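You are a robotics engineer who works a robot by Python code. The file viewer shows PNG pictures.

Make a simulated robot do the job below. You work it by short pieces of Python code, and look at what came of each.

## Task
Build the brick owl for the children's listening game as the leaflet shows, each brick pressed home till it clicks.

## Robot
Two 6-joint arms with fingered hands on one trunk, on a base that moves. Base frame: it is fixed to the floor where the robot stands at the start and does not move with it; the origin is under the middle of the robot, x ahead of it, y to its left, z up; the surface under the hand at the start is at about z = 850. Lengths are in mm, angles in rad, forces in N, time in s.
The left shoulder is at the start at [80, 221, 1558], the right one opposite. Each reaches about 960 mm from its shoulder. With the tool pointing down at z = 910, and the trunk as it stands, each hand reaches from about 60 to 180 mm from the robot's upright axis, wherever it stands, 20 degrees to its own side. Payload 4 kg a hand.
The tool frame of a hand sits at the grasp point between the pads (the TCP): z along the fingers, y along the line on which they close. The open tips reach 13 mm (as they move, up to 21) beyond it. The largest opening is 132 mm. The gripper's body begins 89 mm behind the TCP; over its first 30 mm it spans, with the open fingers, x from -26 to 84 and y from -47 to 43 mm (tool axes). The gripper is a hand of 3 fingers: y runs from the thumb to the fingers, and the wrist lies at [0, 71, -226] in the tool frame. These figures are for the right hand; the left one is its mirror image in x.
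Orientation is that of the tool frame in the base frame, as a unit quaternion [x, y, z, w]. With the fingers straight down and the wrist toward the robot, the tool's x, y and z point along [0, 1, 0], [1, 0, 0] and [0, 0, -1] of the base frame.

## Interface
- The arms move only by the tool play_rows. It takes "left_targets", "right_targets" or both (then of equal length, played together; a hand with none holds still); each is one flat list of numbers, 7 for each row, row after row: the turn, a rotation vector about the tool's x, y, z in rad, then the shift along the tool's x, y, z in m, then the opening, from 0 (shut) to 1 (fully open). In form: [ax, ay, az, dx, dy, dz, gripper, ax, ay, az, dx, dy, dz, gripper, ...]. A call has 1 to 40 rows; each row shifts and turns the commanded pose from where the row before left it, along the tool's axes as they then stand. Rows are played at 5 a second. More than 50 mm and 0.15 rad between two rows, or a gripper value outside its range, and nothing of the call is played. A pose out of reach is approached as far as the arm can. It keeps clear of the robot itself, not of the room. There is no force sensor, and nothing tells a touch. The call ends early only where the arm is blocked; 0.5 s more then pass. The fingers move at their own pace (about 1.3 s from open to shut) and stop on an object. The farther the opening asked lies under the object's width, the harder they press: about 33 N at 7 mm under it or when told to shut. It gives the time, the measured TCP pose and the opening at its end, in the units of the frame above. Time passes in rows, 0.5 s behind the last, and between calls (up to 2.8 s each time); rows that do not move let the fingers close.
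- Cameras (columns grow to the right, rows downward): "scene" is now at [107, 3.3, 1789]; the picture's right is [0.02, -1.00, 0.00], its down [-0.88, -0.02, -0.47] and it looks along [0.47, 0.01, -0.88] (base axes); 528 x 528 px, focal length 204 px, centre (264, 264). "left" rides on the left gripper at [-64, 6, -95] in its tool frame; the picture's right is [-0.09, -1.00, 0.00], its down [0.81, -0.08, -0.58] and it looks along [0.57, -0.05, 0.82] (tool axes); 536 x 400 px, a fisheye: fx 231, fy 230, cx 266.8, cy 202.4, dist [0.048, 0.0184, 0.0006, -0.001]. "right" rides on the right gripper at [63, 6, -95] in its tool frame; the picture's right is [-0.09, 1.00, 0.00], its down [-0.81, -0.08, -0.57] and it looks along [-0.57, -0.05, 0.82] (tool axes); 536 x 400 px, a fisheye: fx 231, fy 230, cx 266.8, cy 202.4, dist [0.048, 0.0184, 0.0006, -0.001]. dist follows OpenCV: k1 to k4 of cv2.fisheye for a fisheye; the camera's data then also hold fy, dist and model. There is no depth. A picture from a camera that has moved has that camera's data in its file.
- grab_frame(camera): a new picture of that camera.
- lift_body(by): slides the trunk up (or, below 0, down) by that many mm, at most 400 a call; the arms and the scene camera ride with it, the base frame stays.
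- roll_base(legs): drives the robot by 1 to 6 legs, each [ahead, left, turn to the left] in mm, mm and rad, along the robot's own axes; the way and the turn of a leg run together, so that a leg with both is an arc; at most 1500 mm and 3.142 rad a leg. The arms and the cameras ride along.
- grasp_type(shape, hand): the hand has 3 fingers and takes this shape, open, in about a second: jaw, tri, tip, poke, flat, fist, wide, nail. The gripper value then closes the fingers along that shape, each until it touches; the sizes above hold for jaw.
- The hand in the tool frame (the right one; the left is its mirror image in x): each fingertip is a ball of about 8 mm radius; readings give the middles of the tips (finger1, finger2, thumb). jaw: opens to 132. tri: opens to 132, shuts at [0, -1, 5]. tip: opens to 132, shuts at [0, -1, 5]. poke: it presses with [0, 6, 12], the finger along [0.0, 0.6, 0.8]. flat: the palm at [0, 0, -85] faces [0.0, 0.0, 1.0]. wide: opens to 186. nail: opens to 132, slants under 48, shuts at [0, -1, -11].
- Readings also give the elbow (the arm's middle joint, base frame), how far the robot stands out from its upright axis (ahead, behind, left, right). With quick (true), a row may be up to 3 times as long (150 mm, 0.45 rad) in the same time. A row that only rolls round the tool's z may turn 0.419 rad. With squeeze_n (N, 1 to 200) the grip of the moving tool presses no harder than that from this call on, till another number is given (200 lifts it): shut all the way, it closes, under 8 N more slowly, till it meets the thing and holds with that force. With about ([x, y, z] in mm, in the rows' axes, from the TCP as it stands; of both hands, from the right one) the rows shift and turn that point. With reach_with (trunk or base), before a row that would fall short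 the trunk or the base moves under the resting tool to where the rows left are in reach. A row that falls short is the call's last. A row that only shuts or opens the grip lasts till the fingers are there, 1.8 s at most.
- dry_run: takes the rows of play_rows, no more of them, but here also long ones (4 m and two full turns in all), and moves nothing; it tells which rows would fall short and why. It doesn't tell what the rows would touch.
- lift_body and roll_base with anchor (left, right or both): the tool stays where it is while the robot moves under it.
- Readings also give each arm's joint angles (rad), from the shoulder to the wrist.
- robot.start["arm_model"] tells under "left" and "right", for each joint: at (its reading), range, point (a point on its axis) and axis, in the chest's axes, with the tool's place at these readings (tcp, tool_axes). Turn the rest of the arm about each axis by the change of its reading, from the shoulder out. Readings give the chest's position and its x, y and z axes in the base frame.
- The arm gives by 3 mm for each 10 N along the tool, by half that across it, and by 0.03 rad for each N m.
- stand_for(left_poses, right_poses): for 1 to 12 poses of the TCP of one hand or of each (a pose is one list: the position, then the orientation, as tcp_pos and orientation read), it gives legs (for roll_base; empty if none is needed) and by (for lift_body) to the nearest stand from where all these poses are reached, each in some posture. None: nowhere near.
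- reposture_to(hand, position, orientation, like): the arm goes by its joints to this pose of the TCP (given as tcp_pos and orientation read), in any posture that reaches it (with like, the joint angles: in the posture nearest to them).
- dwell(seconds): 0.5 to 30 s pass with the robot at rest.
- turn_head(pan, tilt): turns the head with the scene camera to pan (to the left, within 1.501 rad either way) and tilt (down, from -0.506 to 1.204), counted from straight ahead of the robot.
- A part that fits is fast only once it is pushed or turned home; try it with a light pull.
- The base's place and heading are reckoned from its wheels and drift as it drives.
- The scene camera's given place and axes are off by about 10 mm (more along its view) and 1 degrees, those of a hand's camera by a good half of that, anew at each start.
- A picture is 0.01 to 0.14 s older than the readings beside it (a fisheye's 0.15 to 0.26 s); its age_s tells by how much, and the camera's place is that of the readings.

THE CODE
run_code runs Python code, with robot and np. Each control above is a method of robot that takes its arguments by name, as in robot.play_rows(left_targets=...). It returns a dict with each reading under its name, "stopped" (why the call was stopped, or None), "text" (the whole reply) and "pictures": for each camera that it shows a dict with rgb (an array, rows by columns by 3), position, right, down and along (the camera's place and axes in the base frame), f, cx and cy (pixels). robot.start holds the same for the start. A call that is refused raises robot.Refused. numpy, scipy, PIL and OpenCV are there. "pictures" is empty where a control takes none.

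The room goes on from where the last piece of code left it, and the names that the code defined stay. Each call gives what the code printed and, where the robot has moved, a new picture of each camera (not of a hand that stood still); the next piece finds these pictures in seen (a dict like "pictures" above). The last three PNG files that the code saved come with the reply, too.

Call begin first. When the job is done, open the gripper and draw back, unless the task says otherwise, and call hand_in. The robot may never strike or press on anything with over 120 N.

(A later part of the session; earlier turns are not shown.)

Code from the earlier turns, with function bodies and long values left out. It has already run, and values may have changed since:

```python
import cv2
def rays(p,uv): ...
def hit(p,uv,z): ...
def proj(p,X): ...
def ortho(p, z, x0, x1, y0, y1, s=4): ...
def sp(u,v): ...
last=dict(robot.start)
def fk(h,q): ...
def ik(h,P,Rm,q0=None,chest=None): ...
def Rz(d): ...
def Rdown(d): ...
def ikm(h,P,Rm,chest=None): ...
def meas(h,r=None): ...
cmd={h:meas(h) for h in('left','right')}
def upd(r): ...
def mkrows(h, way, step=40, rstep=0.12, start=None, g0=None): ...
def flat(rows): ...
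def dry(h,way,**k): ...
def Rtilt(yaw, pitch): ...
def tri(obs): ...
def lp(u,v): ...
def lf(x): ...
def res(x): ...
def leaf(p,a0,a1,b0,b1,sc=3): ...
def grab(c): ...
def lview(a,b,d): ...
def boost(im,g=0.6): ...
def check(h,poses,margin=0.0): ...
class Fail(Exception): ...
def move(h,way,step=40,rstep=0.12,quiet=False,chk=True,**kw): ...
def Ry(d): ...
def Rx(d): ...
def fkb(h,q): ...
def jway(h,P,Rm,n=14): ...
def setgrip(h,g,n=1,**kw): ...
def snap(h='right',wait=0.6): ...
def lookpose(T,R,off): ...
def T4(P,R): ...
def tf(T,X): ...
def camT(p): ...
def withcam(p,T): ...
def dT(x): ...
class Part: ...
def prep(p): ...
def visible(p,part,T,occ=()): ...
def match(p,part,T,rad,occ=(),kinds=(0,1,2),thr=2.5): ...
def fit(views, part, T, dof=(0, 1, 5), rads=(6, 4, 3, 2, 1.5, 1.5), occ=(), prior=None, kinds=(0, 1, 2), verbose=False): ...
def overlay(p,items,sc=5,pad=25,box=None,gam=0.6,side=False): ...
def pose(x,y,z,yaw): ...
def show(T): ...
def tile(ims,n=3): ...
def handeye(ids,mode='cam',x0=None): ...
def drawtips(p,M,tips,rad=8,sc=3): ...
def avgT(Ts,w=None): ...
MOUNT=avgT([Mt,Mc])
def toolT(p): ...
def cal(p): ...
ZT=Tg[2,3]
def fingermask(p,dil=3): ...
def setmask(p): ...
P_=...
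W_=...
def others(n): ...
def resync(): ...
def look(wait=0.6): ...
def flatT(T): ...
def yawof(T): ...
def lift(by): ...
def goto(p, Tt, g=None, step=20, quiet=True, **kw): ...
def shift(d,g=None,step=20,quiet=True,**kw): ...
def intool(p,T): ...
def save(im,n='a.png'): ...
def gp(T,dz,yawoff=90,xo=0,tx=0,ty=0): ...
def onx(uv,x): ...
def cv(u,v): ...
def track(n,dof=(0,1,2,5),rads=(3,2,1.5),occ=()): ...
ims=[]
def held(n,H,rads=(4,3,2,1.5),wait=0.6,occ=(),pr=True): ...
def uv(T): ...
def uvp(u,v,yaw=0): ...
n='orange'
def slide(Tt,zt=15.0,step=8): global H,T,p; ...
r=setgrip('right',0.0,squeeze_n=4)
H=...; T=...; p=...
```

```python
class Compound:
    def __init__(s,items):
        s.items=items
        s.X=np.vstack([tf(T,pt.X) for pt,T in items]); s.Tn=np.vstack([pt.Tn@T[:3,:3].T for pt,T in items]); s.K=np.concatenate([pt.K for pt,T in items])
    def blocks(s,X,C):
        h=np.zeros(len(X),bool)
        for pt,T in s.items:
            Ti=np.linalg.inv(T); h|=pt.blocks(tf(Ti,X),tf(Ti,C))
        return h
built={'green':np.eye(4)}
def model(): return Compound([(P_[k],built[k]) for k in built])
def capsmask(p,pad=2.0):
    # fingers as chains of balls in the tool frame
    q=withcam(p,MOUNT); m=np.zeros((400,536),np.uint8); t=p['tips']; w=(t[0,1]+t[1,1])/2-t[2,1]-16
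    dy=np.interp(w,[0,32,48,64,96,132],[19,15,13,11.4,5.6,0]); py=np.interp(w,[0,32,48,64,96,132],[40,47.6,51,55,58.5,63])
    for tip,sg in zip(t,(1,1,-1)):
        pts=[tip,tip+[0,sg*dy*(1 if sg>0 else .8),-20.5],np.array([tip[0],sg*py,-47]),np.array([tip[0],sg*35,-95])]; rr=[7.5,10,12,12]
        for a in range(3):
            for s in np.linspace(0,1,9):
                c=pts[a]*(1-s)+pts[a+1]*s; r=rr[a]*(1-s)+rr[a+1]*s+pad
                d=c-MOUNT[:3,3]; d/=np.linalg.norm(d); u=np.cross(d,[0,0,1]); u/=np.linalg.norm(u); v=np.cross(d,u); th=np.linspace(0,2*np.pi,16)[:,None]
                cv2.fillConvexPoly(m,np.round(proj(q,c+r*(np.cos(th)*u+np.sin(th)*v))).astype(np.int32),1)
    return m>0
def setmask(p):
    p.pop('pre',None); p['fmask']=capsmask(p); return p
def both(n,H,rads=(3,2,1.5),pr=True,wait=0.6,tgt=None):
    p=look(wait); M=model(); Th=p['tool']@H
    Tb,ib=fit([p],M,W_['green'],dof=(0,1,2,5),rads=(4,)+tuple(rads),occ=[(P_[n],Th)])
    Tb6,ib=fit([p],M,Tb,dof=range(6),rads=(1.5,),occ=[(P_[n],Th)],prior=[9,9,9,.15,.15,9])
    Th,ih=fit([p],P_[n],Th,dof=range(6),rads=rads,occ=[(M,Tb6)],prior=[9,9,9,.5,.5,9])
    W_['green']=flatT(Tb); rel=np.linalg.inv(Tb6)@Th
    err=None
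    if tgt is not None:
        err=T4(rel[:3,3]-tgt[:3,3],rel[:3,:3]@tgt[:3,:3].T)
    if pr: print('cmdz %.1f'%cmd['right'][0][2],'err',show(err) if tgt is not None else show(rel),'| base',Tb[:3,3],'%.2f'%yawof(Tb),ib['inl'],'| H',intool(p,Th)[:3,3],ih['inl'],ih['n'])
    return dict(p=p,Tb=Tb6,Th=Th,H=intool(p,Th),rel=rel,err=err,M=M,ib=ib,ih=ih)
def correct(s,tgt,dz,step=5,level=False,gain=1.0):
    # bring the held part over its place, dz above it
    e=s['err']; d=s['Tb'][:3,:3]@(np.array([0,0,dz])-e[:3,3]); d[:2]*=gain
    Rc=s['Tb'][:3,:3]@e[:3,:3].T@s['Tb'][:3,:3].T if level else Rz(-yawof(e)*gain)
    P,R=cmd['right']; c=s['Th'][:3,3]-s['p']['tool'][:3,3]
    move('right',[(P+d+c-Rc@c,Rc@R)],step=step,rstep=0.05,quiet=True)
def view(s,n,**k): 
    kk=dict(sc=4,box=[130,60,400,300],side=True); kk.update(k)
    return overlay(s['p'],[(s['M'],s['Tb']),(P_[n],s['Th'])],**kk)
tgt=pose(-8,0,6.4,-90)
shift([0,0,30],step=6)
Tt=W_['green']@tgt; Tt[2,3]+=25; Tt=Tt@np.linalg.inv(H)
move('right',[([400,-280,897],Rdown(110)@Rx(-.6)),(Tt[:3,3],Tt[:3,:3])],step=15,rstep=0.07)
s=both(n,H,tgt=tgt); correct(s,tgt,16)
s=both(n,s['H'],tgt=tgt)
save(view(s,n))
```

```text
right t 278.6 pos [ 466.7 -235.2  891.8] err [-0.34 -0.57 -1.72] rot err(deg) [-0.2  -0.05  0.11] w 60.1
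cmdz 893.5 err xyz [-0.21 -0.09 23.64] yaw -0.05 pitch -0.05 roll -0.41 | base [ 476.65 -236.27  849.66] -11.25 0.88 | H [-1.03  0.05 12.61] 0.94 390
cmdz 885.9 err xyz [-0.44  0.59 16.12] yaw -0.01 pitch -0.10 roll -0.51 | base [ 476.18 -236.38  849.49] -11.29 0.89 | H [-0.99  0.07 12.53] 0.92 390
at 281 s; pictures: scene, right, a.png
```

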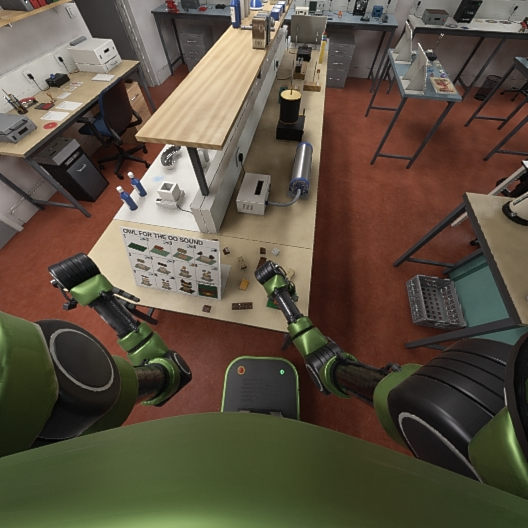

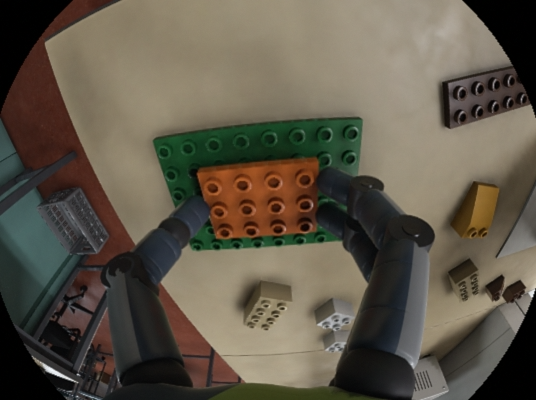

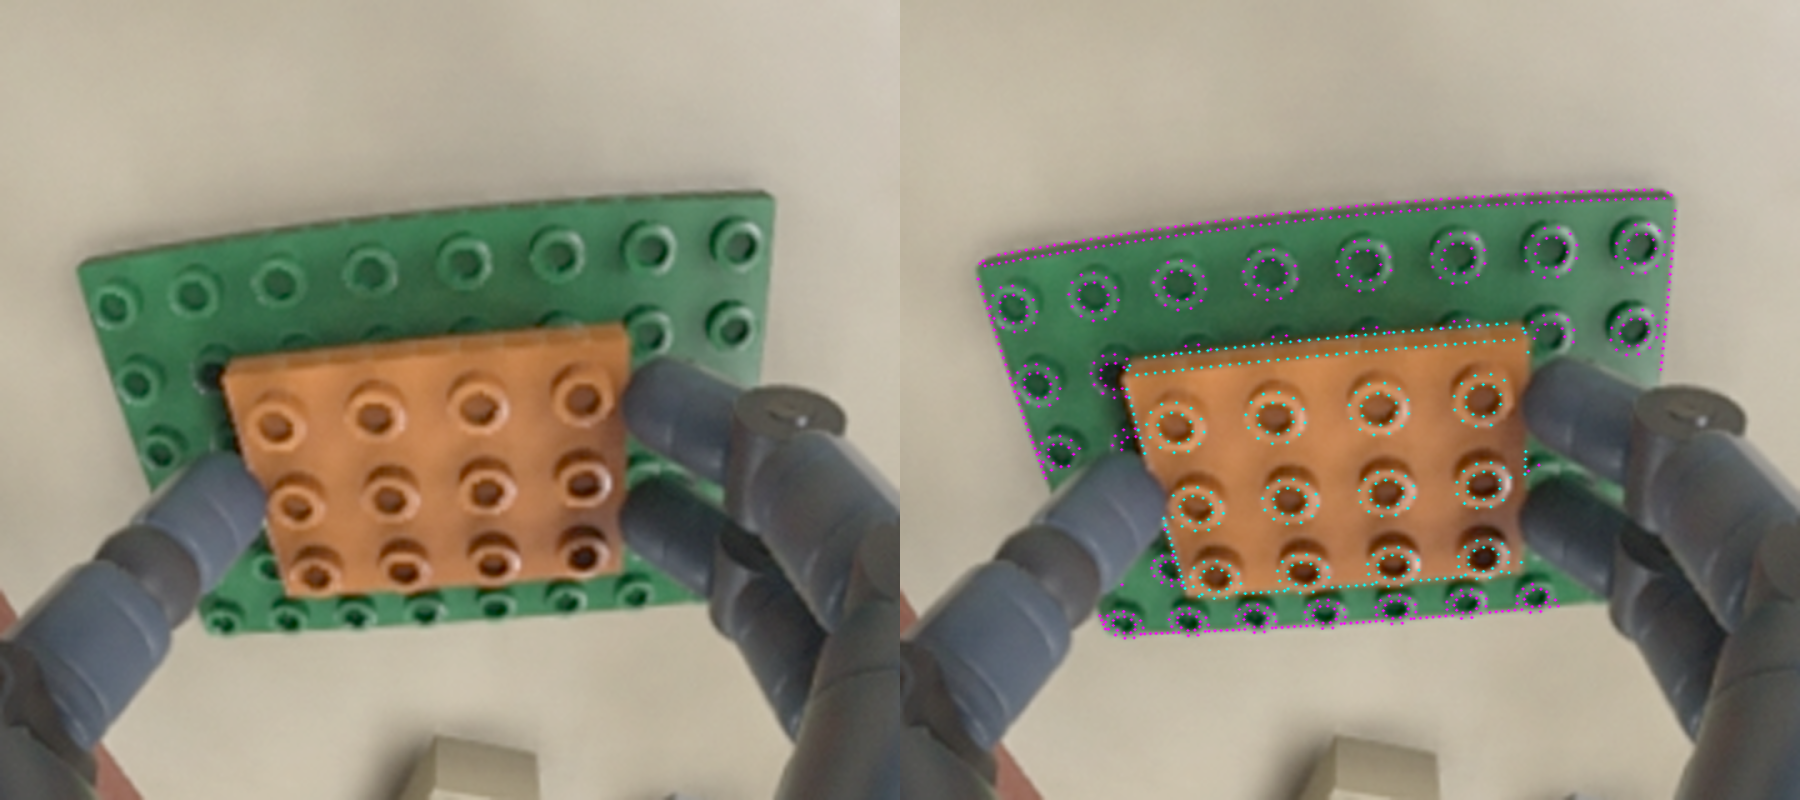

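```python
for dz in (10,8,7.5):
    correct(s,tgt,dz,step=3); s=both(n,s['H'],tgt=tgt)
for k in range(4):
    z=s['err'][2,3]; correct(s,tgt,z-1.0,step=3,gain=0.7); s=both(n,s['H'],tgt=tgt)
    if s['err'][2,3]>z-0.35: break
save(view(s,n))
```

```text
cmdz 879.8 err xyz [-0.45 -0.08  9.39] yaw -0.06 pitch -0.02 roll -0.59 | base [ 476.43 -236.14  850.25] -11.25 0.9 | H [-0.98  0.06 12.54] 0.93 390
cmdz 878.4 err xyz [ 0.57 -0.08  7.82] yaw -0.04 pitch 0.01 roll -0.59 | base [ 476.03 -237.04  849.24] -11.28 0.91 | H [-1.01  0.05 12.58] 0.93 390
cmdz 878.0 err xyz [-0.67  0.36  7.3 ] yaw -0.04 pitch -0.08 roll -0.54 | base [ 476.4  -236.38  849.42] -11.23 0.93 | H [-1.    0.06 12.55] 0.93 390
cmdz 877.0 err xyz [0.15 0.21 6.39] yaw -0.07 pitch -0.10 roll -0.61 | base [ 475.73 -237.09  849.23] -11.25 0.9 | H [-1.01  0.05 12.56] 0.94 390
cmdz 876.0 err xyz [0.19 0.12 6.12] yaw -0.04 pitch -0.10 roll -0.57 | base [ 475.77 -237.05  849.18] -11.26 0.91 | H [-1.05  0.13 12.68] 0.93 391
at 287 s; pictures: scene, right, a.png
```

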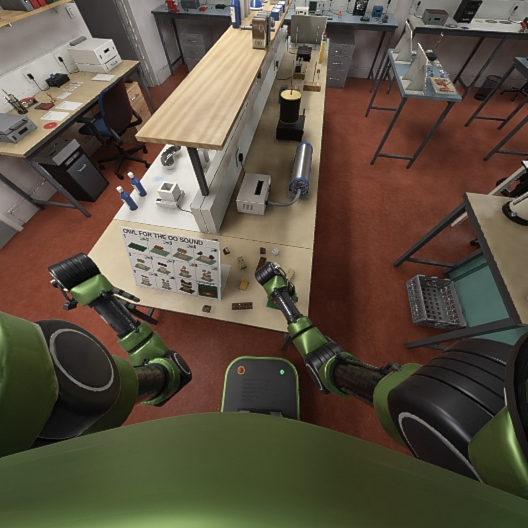

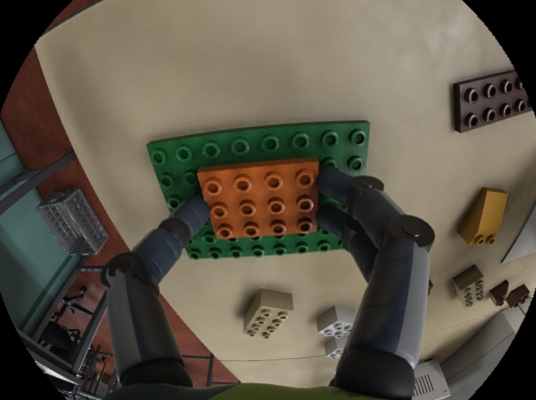

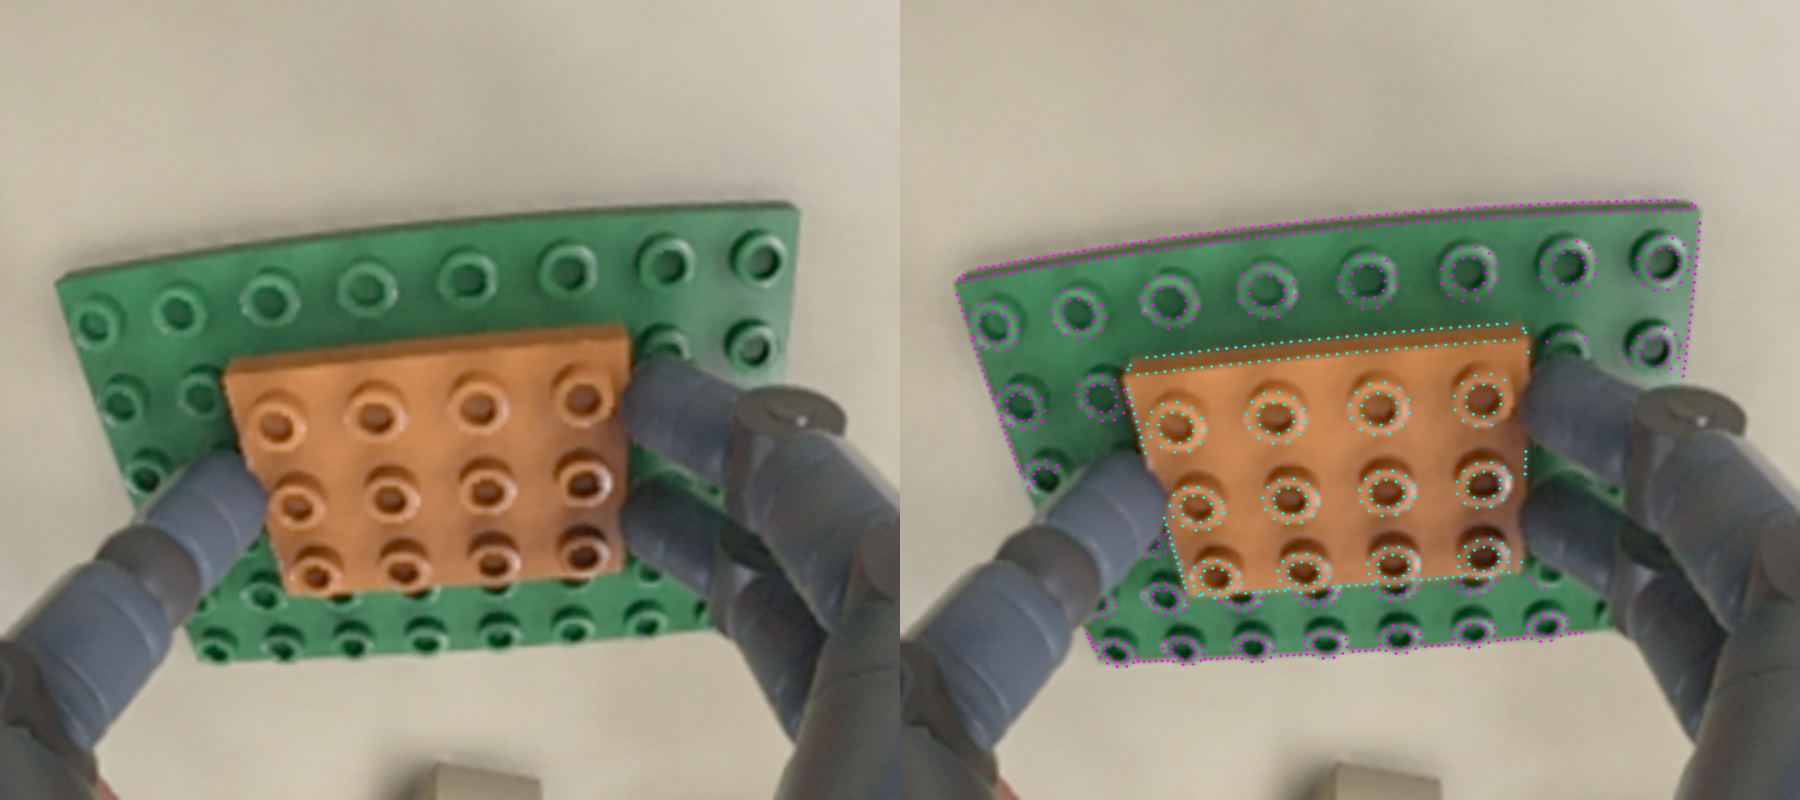

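```python
setgrip('right',65/132)
def settled(n,T0,tgt,rads=(4,3,2,1.5),wait=0.6):
    p=look(wait); M=model()
    Th=W_['green']@T0
    Tb,ib=fit([p],M,W_['green'],dof=(0,1,2,5),rads=(4,3,2,1.5),occ=[(P_[n],Th)])
    Tb6,ib=fit([p],M,Tb,dof=range(6),rads=(1.5,),occ=[(P_[n],Tb@T0)],prior=[9,9,9,.15,.15,9])
    Th,ih=fit([p],P_[n],Tb6@T0,dof=range(6),rads=rads,occ=[(M,Tb6)],prior=[9,9,9,3,3,9])
    W_['green']=flatT(Tb); rel=np.linalg.inv(Tb6)@Th; err=T4(rel[:3,3]-tgt[:3,3],rel[:3,:3]@tgt[:3,:3].T)
    print('cmdz %.1f'%cmd['right'][0][2],'err',show(err),'| base',Tb[:3,3],'%.2f'%yawof(Tb),ib['inl'],'| H',intool(p,Th)[:3,3],ih['inl'],ih['n'])
    return dict(p=p,Tb=Tb6,Th=Th,H=intool(p,Th),rel=rel,err=err,M=M,ib=ib,ih=ih)
def up(T,dz): return T4([0,0,dz],np.eye(3))@T
s=settled(n,up(tgt,3.5),tgt)
save(view(s,n))
```

```text
cmdz 876.0 err xyz [-0.23 -0.09  4.1 ] yaw -0.17 pitch -0.42 roll -0.56 | base [ 475.74 -236.87  849.77] -11.33 0.91 | H [-0.67  0.02 14.49] 0.97 411
at 288 s; pictures: scene, right, a.png
```

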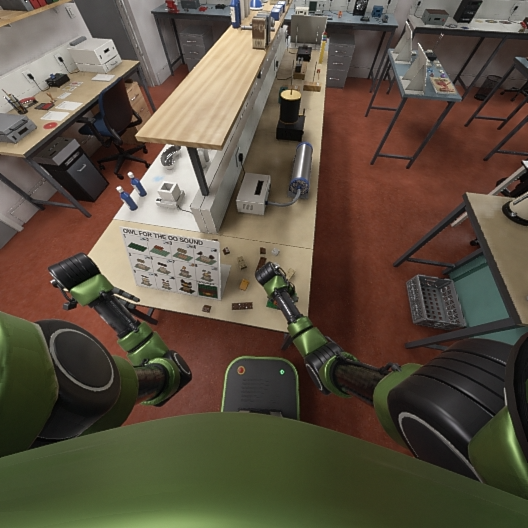

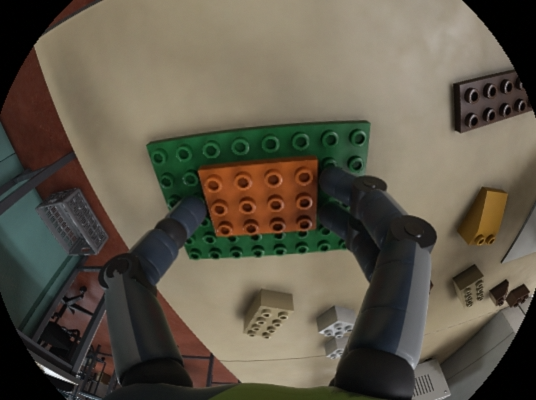

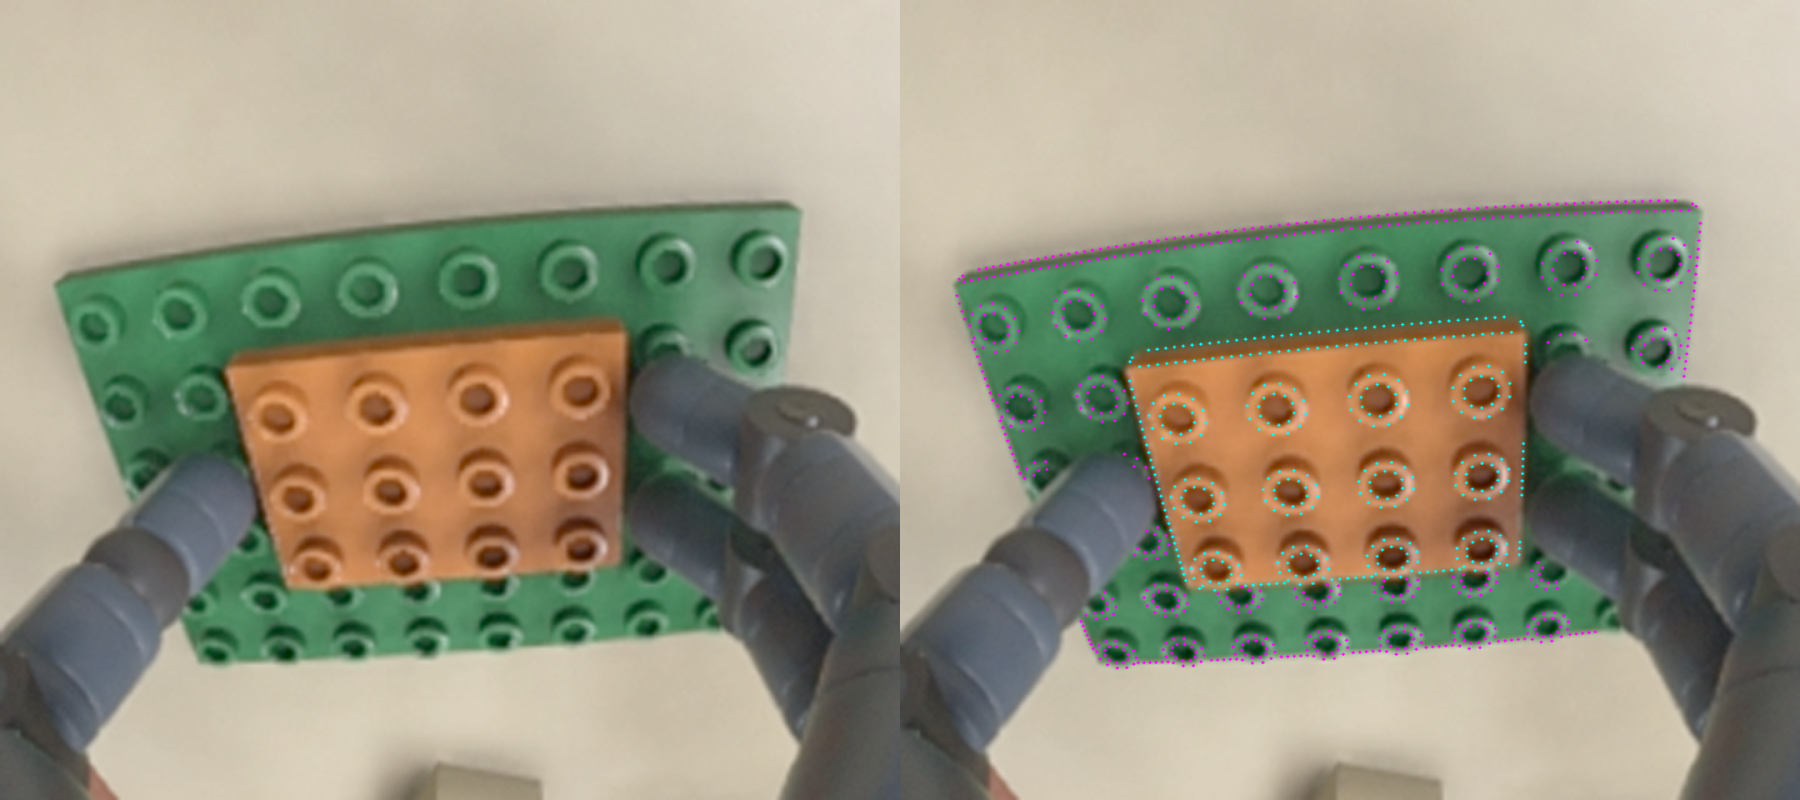

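```python
shift([0,0,22],step=6)
setgrip('right',22/132,squeeze_n=200)
s=settled(n,s['rel'],tgt)
def over(s,local,yawoff,tx=-0.6):
    Tb=flatT(s['Tb']); return T4(tf(Tb,local),Rdown(yawof(Tb)+yawoff)@Rx(tx))
goto(s['p'],over(s,[-8,0,38.5],90),step=4)
s=settled(n,s['rel'],tgt)
goto(s['p'],over(s,[-8,0,36.5],90),step=4)
s=settled(n,s['rel'],tgt); ims=[view(s,n,side=False,sc=3)]
for k in range(3):
    shift([0,0,-3],step=1.5); s=settled(n,s['rel'],tgt); print('    ',last['right_tcp_pos'],s['p']['tips'].tolist())
    ims.append(view(s,n,side=False,sc=3))
save(tile(ims,2))
```

```text
Traceback (most recent call last):
  File "code50", line 2, in <module>
    shift([0,0,22],step=6)
    ~~~~~^^^^^^^^^^^^^^^^^
  File "code29", line 7, in shift
    P,R=cmd['right']; return move('right',[(P+np.array(d,float),R,g)],step=step,quiet=quiet,**kw)
                             ~~~~^^^^^^^^^^^^^^^^^^^^^^^^^^^^^^^^^^^^^^^^^^^^^^^^^^^^^^^^^^^^^^^^
  File "code12", line 12, in move
    if w>1.5: raise Fail('unreachable %.1f %s'%(w,q))
              ^^^^^^^^^^^^^^^^^^^^^^^^^^^^^^^^^^^^^^^
Fail: unreachable 3.4 [-0.51  0.09  0.    1.51 -0.56 -2.01 -1.01]
at 288 s; pictures: none, as the robot has not moved
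```

```python
shift([0,0,8],step=4)
lift(55)
setgrip('right',22/132,squeeze_n=200)
s=settled(n,s['rel'],tgt)
def over(s,local,yawoff,tx=-0.6):
    Tb=flatT(s['Tb']); return T4(tf(Tb,local),Rdown(yawof(Tb)+yawoff)@Rx(tx))
goto(s['p'],over(s,[-8,0,42],90),step=10)
s=settled(n,s['rel'],tgt)
goto(s['p'],over(s,[-8,0,36.8],90),step=4)
s=settled(n,s['rel'],tgt); ims=[view(s,n,side=False,sc=3)]
for k in range(3):
    shift([0,0,-3],step=1.5); s=settled(n,s['rel'],tgt); print('    ',last['right_tcp_pos'],s['p']['tips'].tolist())
    ims.append(view(s,n,side=False,sc=3))
save(tile(ims,2))
```

```text
chest [47.8, -148.5, 1578.3]
cmdz 938.1 err xyz [-0.66 -0.14  5.13] yaw -0.35 pitch 0.27 roll -0.99 | base [ 476.49 -235.8   850.11] -11.19 0.86 | H [-0.5  -0.03 76.35] 0.86 394
cmdz 892.2 err xyz [-0.25 -0.27  4.19] yaw -0.49 pitch -0.46 roll -1.22 | base [ 477.   -235.79  849.32] -11.27 0.92 | H [-0.41  0.21 30.22] 0.92 281
cmdz 888.2 err xyz [-0.21 -0.18  4.16] yaw -0.21 pitch -0.47 roll -0.71 | base [ 476.32 -235.7   849.48] -11.25 0.91 | H [ 0.43 -1.11 26.11] 0.94 279
cmdz 885.2 err xyz [-0.13 -0.28  3.89] yaw -0.34 pitch -0.44 roll -0.60 | base [ 476.07 -235.36  849.9 ] -11.24 0.94 | H [ 0.38 -0.76 24.94] 0.92 274
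     [469.2, -233.1, 885.1] [[12.3, 18.9, 5.4], [-12.6, 18.9, 4.5], [0.1, -21.0, 3.8]]
cmdz 882.2 err xyz [-0.18 -0.2   3.7 ] yaw -0.28 pitch -0.01 roll 0.41 | base [ 476.95 -236.12  849.77] -11.18 0.94 | H [ 0.57 -0.73 24.75] 0.95 274
     [469.3, -233.3, 884.6] [[12.3, 18.9, 5.4], [-12.6, 18.9, 4.5], [0.1, -21.0, 3.8]]
cmdz 879.2 err xyz [-0.23 -0.12  3.65] yaw -0.28 pitch -0.01 roll 0.37 | base [ 476.41 -237.41  849.64] -11.24 0.92 | H [ 0.66 -1.   24.39] 0.97 271
     [468.2, -235.5, 883.9] [[11.6, 18.2, 5.0], [-11.9, 17.6, 4.4], [0.1, -21.0, 3.8]]
at 300 s; pictures: scene, right, left, a.png
```

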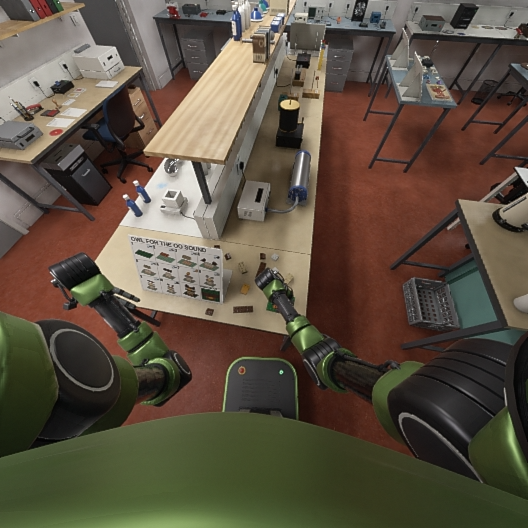

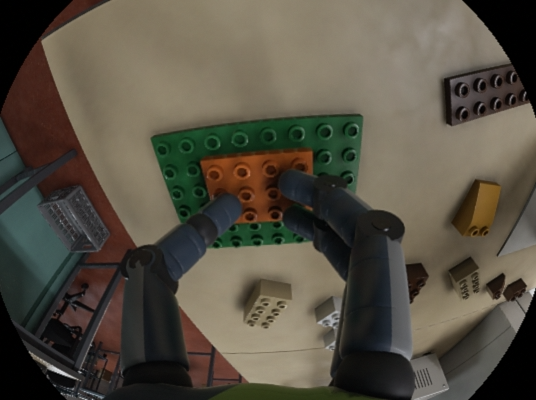

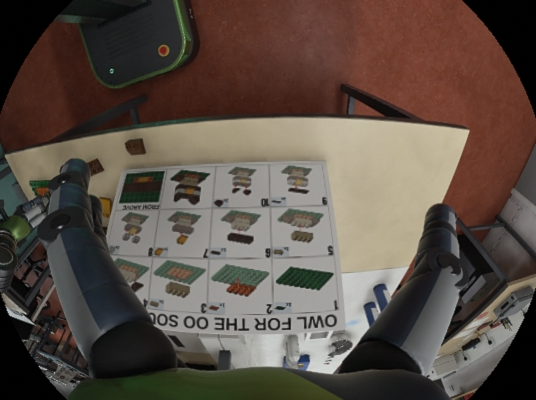

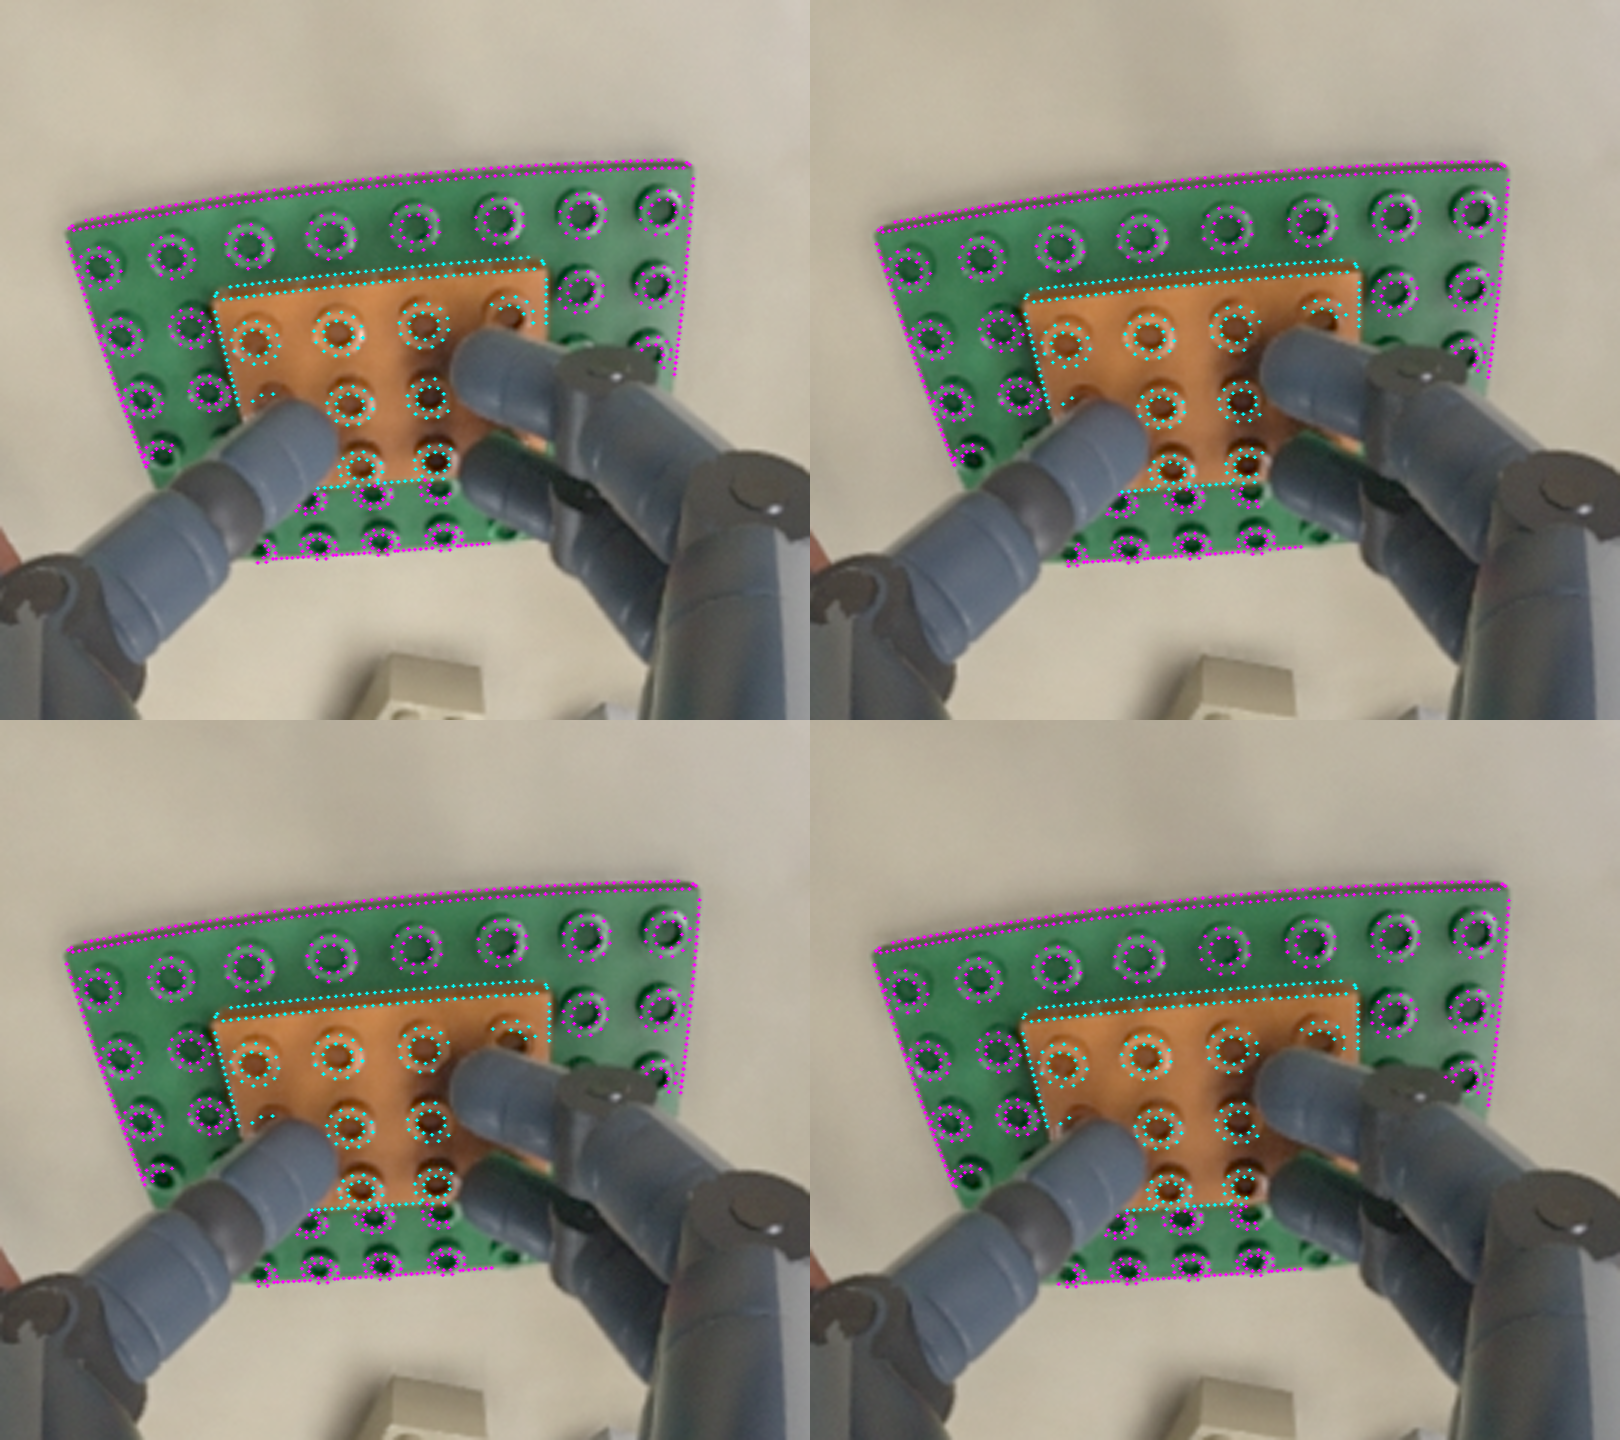

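```python
def defl(): return float(last['right_tcp_pos'][2]-cmd['right'][0][2])
for k in range(5):
    shift([0,0,-3],step=1.5); s=settled(n,s['rel'],tgt); print('    defl %.1f'%defl(),last['right_tcp_pos'],s['p']['tips'].tolist())
    if s['err'][2,3]<0.5 or defl()>17: break
save(view(s,n))
```

```text
cmdz 876.2 err xyz [-0.14 -0.14  3.08] yaw -0.42 pitch -0.27 roll 0.95 | base [ 475.46 -237.27  849.16] -11.28 0.91 | H [ 0.58 -0.35 24.45] 0.96 271
    defl 7.2 [468.1, -236.1, 883.4] [[11.6, 18.2, 5.0], [-11.9, 17.6, 4.4], [0.1, -21.0, 3.8]]
cmdz 873.2 err xyz [ 0.02 -0.14  2.04] yaw -0.33 pitch -1.15 roll 1.90 | base [ 476.43 -236.43  849.99] -11.22 0.93 | H [ 0.4  -0.37 24.24] 0.96 270
    defl 9.1 [468.9, -235.7, 882.3] [[11.6, 18.2, 5.0], [-11.9, 17.6, 4.4], [0.1, -21.0, 3.8]]
cmdz 870.2 err xyz [ 0.31 -0.23  0.83] yaw -0.44 pitch -0.98 roll 0.59 | base [ 476.69 -236.02  849.42] -11.16 0.95 | H [ 0.26 -0.25 24.57] 0.94 268
    defl 10.5 [469.4, -233.9, 880.7] [[11.6, 18.2, 5.0], [-11.9, 18.9, 5.0], [0.3, -18.6, 3.3]]
cmdz 867.2 err xyz [ 0.12 -0.22  0.27] yaw -0.37 pitch -0.70 roll -0.94 | base [ 476.33 -235.85  849.24] -11.24 0.92 | H [ 0.47  0.48 24.62] 0.95 250
    defl 13.1 [469.5, -235.0, 880.3] [[12.1, 19.0, 4.7], [-12.4, 18.8, 6.3], [-0.2, -19.0, 3.9]]
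at 307 s; pictures: scene, right, a.png
```

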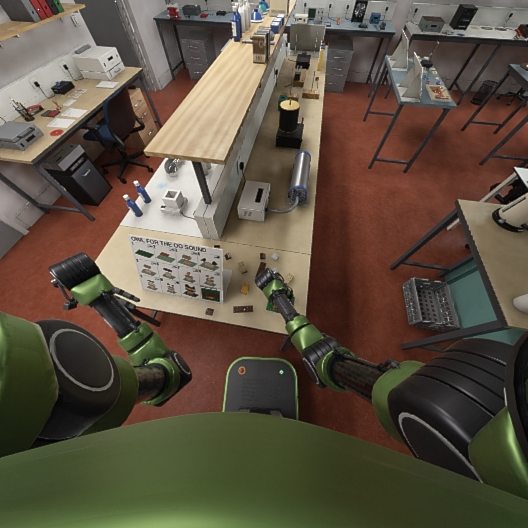

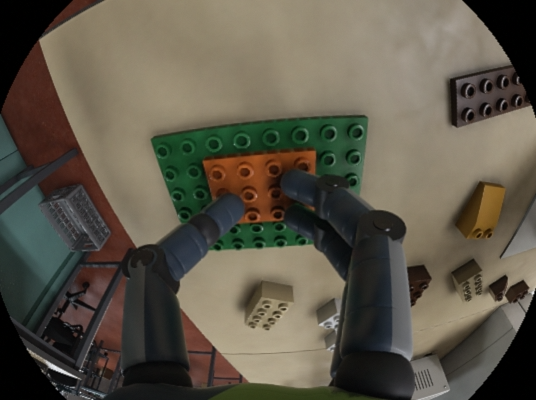

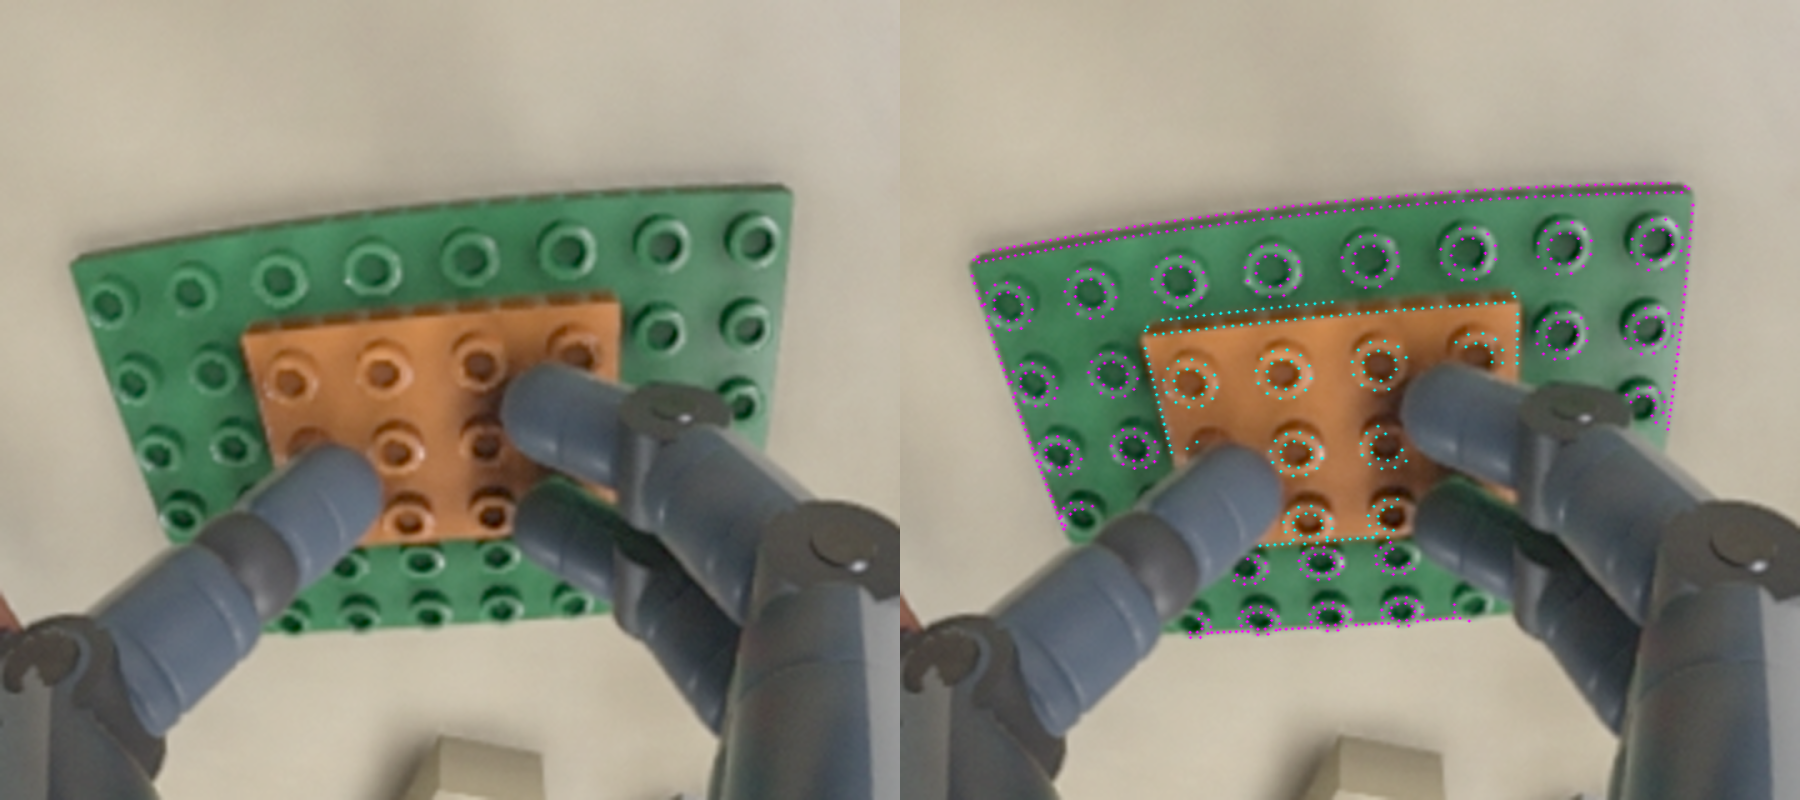

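```python
for k in range(2):
    shift([0,0,-3],step=1.5); s=settled(n,s['rel'],tgt); print('    defl %.1f'%defl(),last['right_tcp_pos'])
shift([0,0,26],step=3)
setgrip('right',0.75)
s=settled(n,s['rel'],tgt)
a=view(s,n,side=False)
goto(s['p'],over(s,[-45,0,32],90),step=10)
s=settled(n,s['rel'],tgt)
save(tile([a,view(s,n,side=False,box=[130,100,400,340])],2))
```

```text
cmdz 864.2 err xyz [ 0.16 -0.22  0.05] yaw -0.32 pitch -0.80 roll -1.29 | base [ 476.98 -235.92  849.54] -11.21 0.94 | H [ 0.47 -0.2  24.45] 0.92 250
    defl 16.4 [469.3, -234.2, 880.6]
cmdz 861.2 err xyz [ 0.27 -0.34 -0.25] yaw -0.35 pitch -0.76 roll -1.48 | base [ 476.21 -236.49  849.54] -11.28 0.95 | H [ 0.44 -1.34 25.39] 0.91 249
    defl 19.6 [467.7, -234.0, 880.8]
cmdz 887.2 err xyz [-0.22 -0.    0.59] yaw -0.09 pitch -0.44 roll -0.51 | base [ 477.43 -236.39  849.62] -11.29 0.93 | H [ 0.51 -0.96 30.01] 0.88 430
cmdz 882.2 err xyz [-0.77  0.03  0.99] yaw 0.10 pitch -0.11 roll -0.17 | base [ 477.2  -235.78  850.09] -11.19 0.87 | H [-36.77   0.66  24.72] 0.86 416
at 315 s; pictures: scene, right, a.png
```

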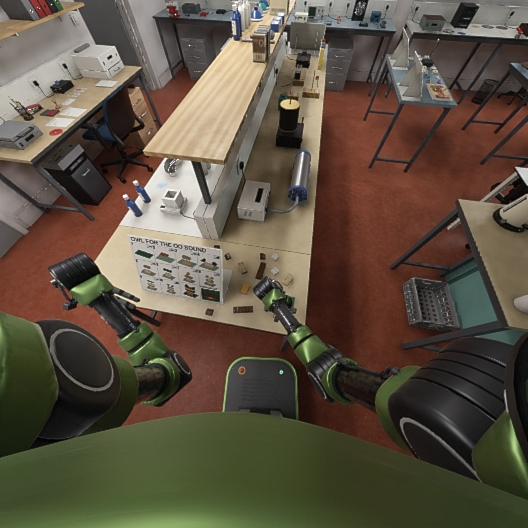

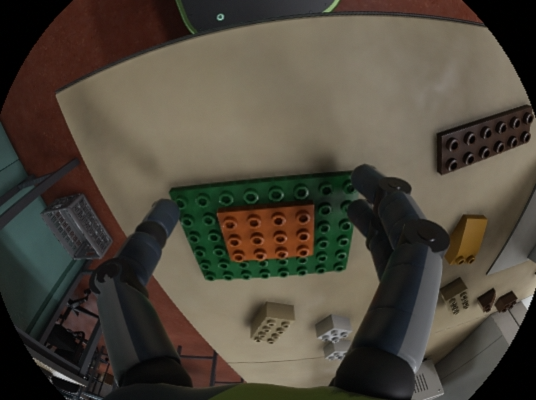

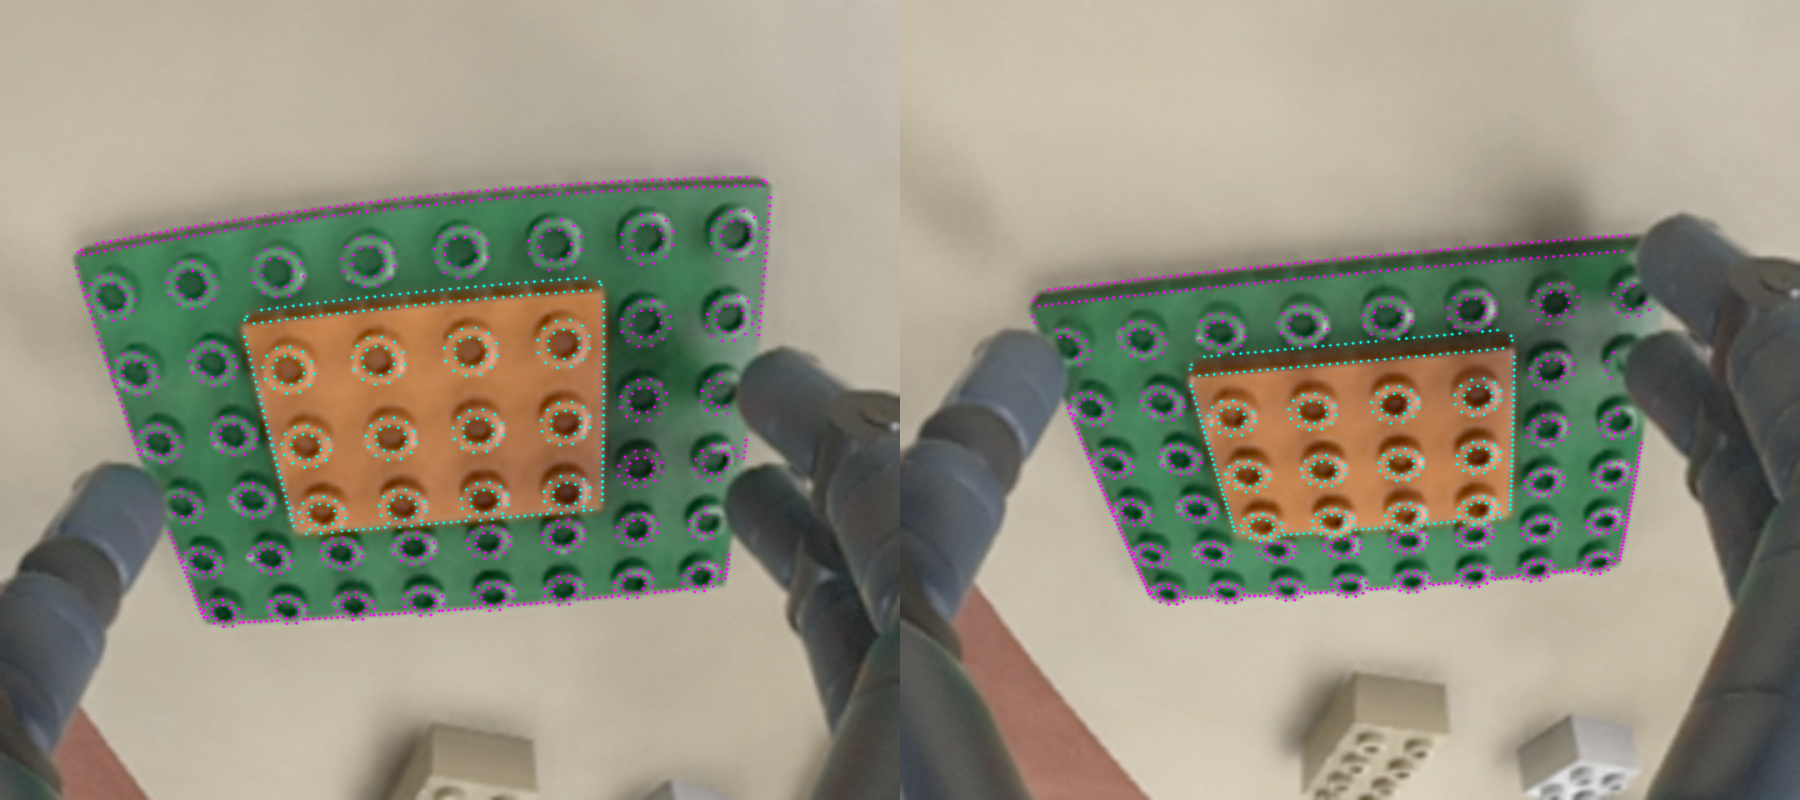

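```python
def regview(extra=(),wait=0.6):
    p=look(wait); M=model()
    Tb,ib=fit([p],M,W_['green'],dof=(0,1,2,5),rads=(4,3,2,1.5),occ=[(pt,W_['green']@T) for pt,T in extra])
    Tb6,ib=fit([p],M,Tb,dof=range(6),rads=(1.5,),occ=[(pt,Tb@T) for pt,T in extra],prior=[9,9,9,.3,.3,9])
    W_['green']=flatT(Tb)
    q=withcam(p,np.linalg.inv(Tb6)@camT(p)); q['inl']=ib['inl']; return q
def seat(n,tgt,views):
    M=model(); pt=P_[n]; C=np.array([[pt.a,pt.b,0],[pt.a,-pt.b,0],[-pt.a,-pt.b,0],[-pt.a,pt.b,0]])
    zs=[]
    for v in views:
        T,i=fit([v],pt,tgt,dof=(2,),rads=(3,2,1.5),occ=[(M,np.eye(4))]); zs.append((round(float(T[2,3]-tgt[2,3]),2),i['inl']))
    T,i=fit(views,pt,tgt,dof=(2,3,4),rads=(3,2,1.5),occ=[(M,np.eye(4))])
    T6,i6=fit(views,pt,T,dof=range(6),rads=(2,1.5),occ=[(M,np.eye(4))])
    print(n,'z by view',zs,'corners',[(c[:2].round(0).tolist(),round(float(z),2)) for c,z in zip(tf(tgt,C),tf(T,C)[:,2]-tgt[2,3])],i['inl'],'free',T6[:3,3]-tgt[:3,3])
    return T
def around(local,specs,extra=()):
    vs=[]
    for yawoff,off,ty in specs:
        R=Rdown(yawof(W_['green'])+yawoff)@Ry(ty)
        move('right',[(lookpose(tf(W_['green'],local),R,off),R,0.9)],quiet=True)
        vs.append(regview(extra))
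    return vs
vs=around([-8,0,12],[(90,(-10,0,35),0),(135,(-10,0,35),0),(180,(-10,0,35),0),(180,(30,0,35),0)],[(P_[n],tgt)])
T=seat(n,tgt,vs)
save(tile([overlay(v,[(model(),np.eye(4)),(P_[n],tgt)],sc=4,pad=10) for v in vs],2))
```

```text
orange z by view [(0.08, 0.87), (0.15, 0.81), (0.03, 0.85), (0.17, 0.87)] corners [([16.0, -32.0], 0.27), ([-32.0, -32.0], -0.09), ([-32.0, 32.0], 0.22), ([16.0, 32.0], 0.57)] 0.86 free [0.19 0.05 0.06]
at 323 s; pictures: scene, right, a.png
```

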